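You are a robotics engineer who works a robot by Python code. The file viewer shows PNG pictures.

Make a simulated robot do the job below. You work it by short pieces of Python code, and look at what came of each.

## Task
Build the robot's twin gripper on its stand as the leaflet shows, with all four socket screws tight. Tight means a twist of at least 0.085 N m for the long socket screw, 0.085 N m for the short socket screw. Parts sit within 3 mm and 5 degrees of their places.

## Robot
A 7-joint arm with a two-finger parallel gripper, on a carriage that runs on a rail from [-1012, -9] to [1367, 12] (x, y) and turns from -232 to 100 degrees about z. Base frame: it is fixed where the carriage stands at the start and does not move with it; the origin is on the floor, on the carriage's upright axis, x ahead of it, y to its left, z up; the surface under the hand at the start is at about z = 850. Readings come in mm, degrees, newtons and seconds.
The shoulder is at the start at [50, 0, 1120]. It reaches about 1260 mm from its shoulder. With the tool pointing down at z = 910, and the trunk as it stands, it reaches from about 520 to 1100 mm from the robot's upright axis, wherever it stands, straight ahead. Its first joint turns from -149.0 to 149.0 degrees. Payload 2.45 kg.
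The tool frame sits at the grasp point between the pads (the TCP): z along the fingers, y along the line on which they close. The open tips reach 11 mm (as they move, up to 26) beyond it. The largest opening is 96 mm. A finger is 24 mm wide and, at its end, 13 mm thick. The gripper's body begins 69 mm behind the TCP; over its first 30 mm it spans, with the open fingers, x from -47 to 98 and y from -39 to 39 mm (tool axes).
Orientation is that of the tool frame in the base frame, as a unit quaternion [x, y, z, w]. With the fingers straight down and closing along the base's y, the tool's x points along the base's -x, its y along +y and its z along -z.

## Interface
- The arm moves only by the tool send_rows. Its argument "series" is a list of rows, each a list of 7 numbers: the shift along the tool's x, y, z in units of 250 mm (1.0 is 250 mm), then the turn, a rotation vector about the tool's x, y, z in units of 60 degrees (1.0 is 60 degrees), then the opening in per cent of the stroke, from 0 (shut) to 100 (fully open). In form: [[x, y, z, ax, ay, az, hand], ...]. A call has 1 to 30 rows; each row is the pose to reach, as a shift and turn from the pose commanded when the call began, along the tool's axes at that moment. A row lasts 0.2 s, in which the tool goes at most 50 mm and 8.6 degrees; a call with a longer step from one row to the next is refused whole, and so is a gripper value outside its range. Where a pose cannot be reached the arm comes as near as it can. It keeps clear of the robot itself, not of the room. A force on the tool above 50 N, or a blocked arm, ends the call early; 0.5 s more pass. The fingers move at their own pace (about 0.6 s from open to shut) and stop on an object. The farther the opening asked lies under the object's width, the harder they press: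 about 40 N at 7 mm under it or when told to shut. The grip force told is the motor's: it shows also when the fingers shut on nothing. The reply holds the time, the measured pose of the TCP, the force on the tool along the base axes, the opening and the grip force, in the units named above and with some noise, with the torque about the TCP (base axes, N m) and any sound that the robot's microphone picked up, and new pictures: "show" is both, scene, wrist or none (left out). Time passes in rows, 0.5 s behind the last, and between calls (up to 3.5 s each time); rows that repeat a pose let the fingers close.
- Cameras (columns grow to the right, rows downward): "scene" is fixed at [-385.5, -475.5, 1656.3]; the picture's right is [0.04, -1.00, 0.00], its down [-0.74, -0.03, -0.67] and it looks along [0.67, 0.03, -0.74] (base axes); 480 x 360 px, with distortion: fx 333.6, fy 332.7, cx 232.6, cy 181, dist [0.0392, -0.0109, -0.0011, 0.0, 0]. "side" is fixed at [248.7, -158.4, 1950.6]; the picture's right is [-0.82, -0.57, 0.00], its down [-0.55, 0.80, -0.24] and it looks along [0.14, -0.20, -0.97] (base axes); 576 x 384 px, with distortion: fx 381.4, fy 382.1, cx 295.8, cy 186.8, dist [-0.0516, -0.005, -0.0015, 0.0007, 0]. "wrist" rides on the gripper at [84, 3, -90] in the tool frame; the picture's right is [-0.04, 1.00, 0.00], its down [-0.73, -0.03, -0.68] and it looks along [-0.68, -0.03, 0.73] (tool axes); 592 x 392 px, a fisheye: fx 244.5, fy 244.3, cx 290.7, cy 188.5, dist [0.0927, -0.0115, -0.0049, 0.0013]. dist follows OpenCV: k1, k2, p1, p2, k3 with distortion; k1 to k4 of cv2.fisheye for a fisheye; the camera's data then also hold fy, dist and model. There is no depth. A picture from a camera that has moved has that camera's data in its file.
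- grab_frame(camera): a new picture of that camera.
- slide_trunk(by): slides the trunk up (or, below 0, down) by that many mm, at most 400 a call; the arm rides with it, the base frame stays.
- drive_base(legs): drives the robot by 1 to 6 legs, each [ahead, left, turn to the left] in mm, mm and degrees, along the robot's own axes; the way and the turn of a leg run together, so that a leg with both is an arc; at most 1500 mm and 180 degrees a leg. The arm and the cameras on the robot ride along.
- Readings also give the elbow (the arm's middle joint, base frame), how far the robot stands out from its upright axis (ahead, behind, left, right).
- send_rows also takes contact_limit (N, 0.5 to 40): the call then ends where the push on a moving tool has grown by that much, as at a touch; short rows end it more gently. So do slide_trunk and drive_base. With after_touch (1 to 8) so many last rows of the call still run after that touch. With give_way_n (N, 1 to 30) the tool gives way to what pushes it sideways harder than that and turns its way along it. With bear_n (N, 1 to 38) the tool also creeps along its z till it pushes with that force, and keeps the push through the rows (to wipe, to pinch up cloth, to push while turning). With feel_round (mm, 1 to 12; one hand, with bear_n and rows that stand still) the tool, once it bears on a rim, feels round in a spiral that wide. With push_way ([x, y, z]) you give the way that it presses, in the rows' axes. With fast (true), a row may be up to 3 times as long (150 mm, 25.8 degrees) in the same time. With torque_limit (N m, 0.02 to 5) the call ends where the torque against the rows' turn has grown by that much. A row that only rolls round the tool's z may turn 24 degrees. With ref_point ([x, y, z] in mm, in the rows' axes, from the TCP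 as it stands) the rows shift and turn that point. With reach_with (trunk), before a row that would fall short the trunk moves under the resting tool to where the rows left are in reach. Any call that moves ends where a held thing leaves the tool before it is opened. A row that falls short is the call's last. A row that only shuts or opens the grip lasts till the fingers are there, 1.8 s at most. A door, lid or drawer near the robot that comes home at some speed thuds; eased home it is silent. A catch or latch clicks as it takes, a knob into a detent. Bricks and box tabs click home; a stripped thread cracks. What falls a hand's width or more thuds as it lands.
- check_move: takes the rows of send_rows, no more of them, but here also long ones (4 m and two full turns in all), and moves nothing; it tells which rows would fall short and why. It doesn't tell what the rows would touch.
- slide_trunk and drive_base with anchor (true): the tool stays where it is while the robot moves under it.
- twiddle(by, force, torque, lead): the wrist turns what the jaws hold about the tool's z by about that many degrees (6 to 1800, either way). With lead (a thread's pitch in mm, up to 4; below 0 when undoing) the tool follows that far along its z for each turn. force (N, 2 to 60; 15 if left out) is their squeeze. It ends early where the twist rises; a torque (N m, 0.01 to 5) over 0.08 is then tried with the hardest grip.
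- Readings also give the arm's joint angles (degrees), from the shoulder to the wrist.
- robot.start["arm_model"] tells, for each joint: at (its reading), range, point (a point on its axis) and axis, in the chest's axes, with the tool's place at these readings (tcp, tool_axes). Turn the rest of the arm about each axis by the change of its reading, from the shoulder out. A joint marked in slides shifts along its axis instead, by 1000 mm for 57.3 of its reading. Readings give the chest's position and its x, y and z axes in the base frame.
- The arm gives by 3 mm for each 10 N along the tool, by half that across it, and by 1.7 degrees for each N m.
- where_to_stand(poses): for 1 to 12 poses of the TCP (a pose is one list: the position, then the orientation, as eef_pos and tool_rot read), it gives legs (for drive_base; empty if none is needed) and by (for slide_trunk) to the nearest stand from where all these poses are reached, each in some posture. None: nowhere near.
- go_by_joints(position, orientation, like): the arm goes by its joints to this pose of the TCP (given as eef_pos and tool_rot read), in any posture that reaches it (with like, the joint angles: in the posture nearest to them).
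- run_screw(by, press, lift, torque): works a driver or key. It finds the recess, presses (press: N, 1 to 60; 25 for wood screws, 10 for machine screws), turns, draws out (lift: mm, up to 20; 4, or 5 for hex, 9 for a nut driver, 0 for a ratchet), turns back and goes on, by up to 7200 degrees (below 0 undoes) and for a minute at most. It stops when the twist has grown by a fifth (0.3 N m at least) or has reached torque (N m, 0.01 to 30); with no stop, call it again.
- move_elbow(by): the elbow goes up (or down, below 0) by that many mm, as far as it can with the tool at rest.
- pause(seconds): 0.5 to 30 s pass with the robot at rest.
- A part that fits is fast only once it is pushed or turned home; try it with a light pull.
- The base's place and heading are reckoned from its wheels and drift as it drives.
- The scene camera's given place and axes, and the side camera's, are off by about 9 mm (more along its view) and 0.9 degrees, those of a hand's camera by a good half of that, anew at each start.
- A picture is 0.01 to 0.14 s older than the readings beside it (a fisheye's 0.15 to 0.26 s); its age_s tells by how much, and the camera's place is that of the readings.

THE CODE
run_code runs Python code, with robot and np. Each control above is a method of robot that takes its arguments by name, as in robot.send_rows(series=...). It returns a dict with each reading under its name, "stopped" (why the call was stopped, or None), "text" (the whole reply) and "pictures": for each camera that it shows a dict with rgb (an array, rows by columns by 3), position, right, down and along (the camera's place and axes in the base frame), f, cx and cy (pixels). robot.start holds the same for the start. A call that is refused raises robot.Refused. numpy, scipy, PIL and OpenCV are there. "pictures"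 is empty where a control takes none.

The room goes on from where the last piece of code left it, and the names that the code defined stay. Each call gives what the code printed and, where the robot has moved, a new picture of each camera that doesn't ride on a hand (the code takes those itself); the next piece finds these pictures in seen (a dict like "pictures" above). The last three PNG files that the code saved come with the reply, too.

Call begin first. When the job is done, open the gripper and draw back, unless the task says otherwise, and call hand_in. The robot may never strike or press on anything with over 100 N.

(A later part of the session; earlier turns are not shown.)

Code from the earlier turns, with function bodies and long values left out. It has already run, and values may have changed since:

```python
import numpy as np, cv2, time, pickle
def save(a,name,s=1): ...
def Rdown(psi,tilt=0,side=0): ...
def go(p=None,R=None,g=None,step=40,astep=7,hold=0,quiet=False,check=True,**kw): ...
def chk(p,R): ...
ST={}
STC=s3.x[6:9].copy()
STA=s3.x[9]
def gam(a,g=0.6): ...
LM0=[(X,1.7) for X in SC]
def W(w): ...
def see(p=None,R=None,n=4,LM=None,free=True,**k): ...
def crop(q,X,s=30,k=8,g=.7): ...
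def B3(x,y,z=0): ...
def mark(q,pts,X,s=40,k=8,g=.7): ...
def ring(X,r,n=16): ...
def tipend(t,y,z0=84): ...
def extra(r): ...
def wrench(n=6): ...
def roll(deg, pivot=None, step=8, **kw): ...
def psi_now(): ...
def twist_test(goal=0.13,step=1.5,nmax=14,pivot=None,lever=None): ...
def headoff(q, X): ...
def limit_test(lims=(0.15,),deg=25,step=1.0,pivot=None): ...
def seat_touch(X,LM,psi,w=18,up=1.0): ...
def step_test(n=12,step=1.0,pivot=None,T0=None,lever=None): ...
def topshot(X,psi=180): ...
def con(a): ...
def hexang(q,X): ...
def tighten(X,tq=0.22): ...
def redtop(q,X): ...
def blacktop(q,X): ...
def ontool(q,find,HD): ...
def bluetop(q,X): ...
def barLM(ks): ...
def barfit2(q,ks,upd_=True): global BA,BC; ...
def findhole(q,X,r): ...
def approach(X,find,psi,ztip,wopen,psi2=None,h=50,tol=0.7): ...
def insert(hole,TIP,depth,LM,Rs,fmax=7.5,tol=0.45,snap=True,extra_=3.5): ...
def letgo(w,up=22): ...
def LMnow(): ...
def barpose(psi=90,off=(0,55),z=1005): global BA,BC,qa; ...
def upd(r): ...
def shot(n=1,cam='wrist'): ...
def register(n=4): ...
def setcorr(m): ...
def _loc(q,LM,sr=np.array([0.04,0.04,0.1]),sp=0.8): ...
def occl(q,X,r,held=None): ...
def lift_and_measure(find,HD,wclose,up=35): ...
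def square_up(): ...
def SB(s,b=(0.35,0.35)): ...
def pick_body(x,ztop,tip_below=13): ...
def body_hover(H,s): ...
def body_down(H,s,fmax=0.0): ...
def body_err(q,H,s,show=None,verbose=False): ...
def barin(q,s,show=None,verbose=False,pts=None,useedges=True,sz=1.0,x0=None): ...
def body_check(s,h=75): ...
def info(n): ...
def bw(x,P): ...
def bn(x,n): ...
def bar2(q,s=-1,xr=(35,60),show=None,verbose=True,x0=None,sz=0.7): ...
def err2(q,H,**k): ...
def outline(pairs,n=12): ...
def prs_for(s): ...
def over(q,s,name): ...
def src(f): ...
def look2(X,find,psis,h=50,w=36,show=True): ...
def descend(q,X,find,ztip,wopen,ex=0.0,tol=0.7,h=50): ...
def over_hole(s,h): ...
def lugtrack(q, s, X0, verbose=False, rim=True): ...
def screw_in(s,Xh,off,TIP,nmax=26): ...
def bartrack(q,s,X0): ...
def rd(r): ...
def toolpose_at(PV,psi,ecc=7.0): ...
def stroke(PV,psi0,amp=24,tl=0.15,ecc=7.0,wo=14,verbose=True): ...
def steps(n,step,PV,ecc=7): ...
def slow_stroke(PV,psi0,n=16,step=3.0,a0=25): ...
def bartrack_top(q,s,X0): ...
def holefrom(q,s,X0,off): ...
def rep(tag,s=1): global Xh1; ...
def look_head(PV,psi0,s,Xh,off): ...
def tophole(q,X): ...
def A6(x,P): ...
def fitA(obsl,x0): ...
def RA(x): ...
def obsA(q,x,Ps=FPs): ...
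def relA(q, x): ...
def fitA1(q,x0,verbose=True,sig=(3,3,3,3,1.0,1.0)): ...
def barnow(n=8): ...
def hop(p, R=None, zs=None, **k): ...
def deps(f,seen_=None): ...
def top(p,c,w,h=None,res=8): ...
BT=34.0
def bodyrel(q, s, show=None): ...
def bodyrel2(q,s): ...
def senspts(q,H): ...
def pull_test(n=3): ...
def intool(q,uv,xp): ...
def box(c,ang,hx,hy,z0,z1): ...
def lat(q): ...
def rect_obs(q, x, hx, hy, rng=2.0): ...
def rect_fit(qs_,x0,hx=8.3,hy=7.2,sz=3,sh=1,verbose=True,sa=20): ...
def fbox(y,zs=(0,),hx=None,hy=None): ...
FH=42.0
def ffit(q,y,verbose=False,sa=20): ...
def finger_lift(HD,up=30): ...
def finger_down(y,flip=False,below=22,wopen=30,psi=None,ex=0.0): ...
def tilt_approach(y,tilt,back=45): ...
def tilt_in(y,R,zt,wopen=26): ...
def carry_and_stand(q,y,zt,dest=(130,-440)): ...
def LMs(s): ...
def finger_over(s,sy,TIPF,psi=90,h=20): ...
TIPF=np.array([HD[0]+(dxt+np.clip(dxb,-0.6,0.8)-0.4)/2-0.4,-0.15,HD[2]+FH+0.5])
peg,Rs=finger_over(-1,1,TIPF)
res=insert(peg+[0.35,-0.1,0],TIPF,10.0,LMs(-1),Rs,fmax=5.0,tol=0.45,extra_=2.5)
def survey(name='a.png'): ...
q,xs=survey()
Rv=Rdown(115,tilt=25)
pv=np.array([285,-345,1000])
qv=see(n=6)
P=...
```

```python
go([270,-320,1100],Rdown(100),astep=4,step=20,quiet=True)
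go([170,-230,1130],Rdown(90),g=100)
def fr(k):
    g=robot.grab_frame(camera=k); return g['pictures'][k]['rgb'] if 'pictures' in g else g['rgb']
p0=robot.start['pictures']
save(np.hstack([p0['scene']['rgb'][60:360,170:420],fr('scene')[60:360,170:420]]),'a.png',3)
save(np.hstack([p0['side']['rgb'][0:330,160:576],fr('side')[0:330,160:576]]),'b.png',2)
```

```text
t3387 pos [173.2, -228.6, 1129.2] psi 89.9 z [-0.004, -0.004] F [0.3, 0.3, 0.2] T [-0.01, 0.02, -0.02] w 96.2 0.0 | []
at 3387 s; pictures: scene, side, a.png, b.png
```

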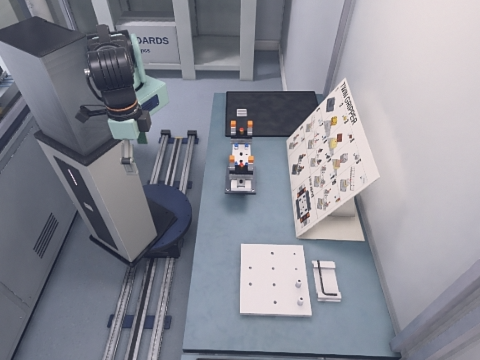

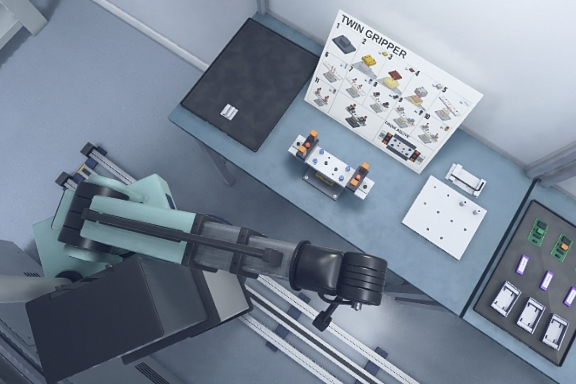

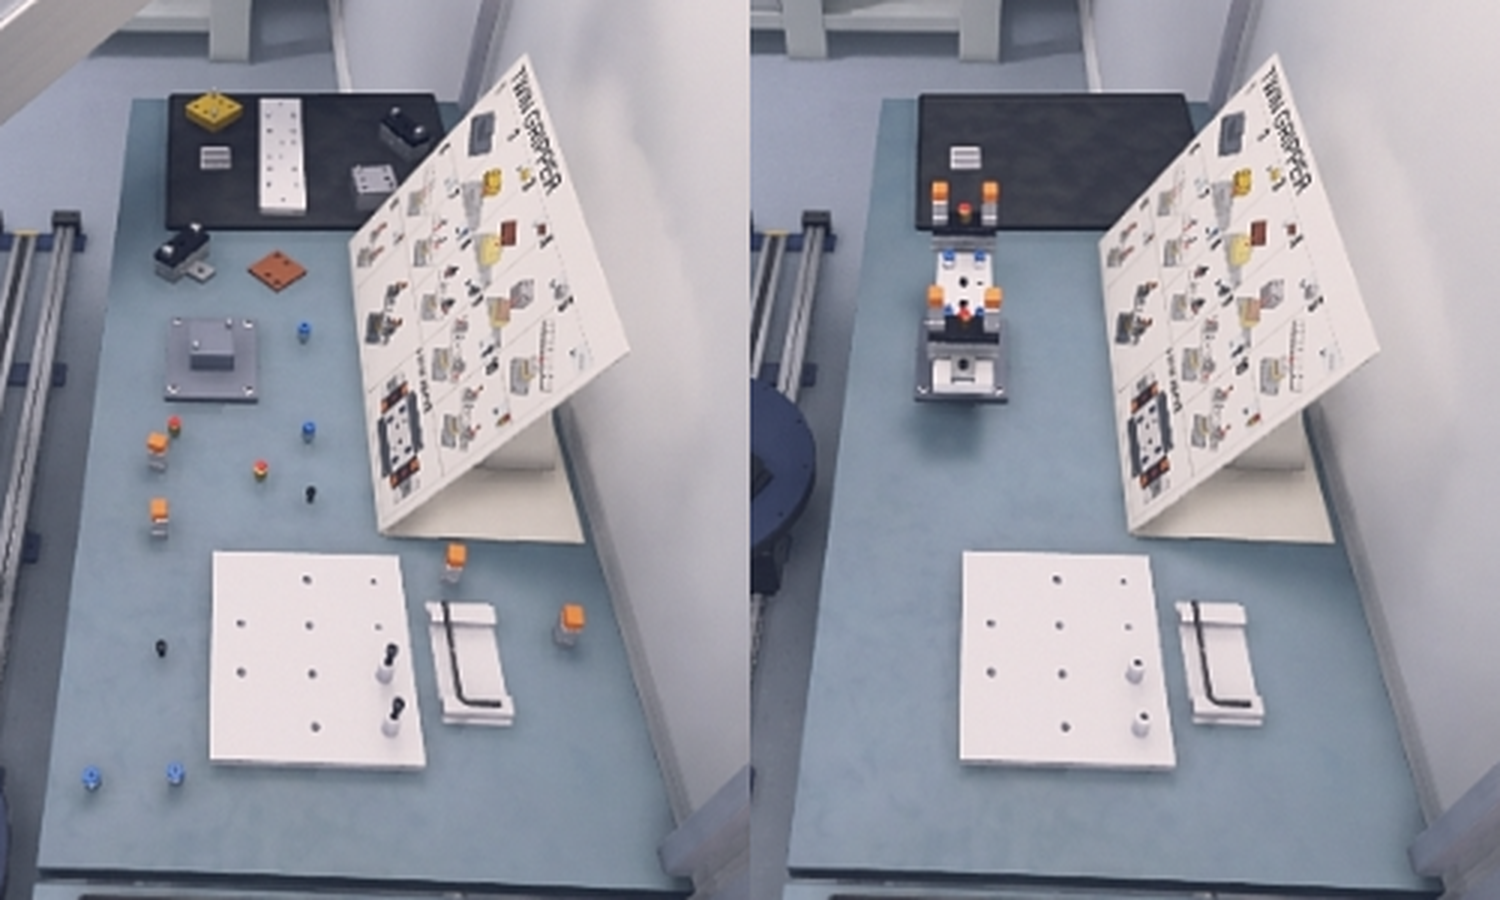

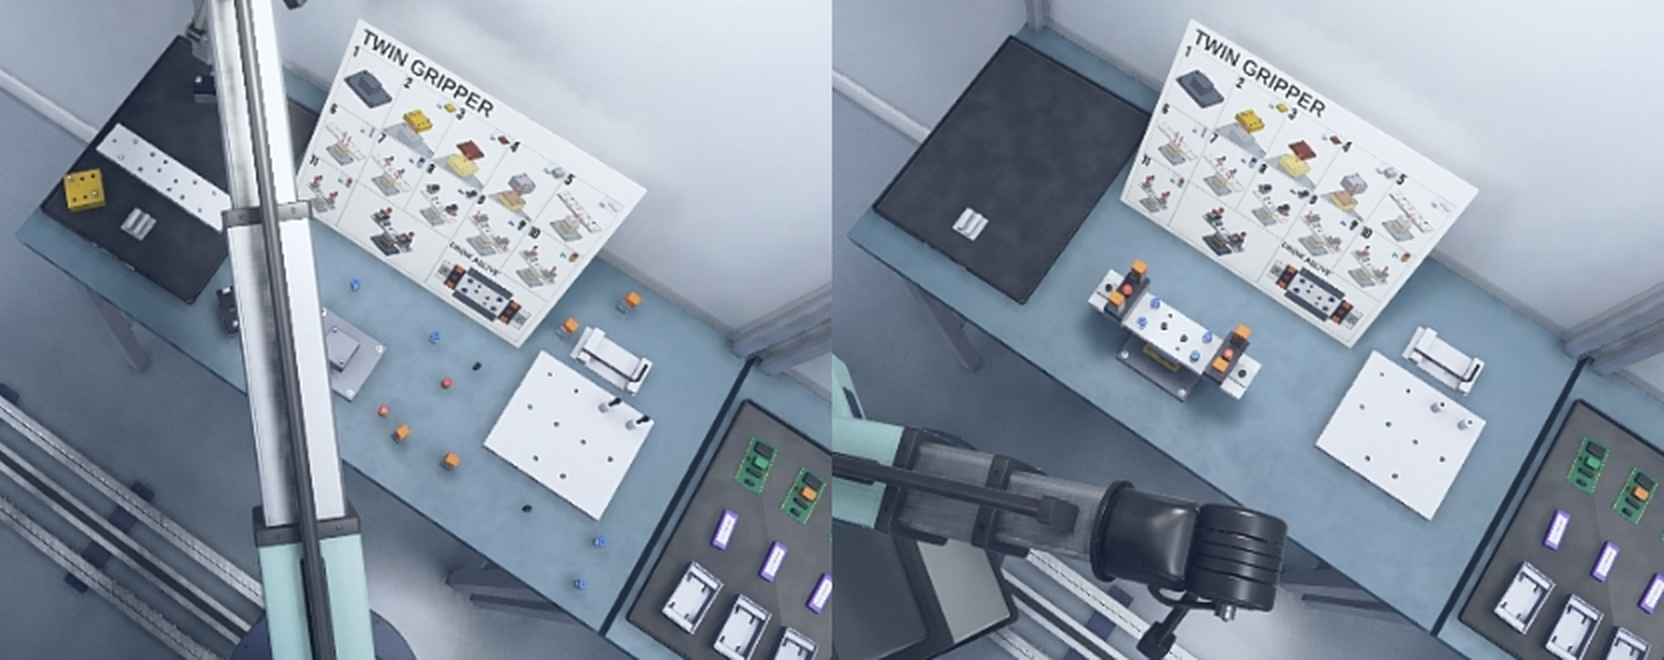

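Request:
hand_in()

```text
Handed in.
```

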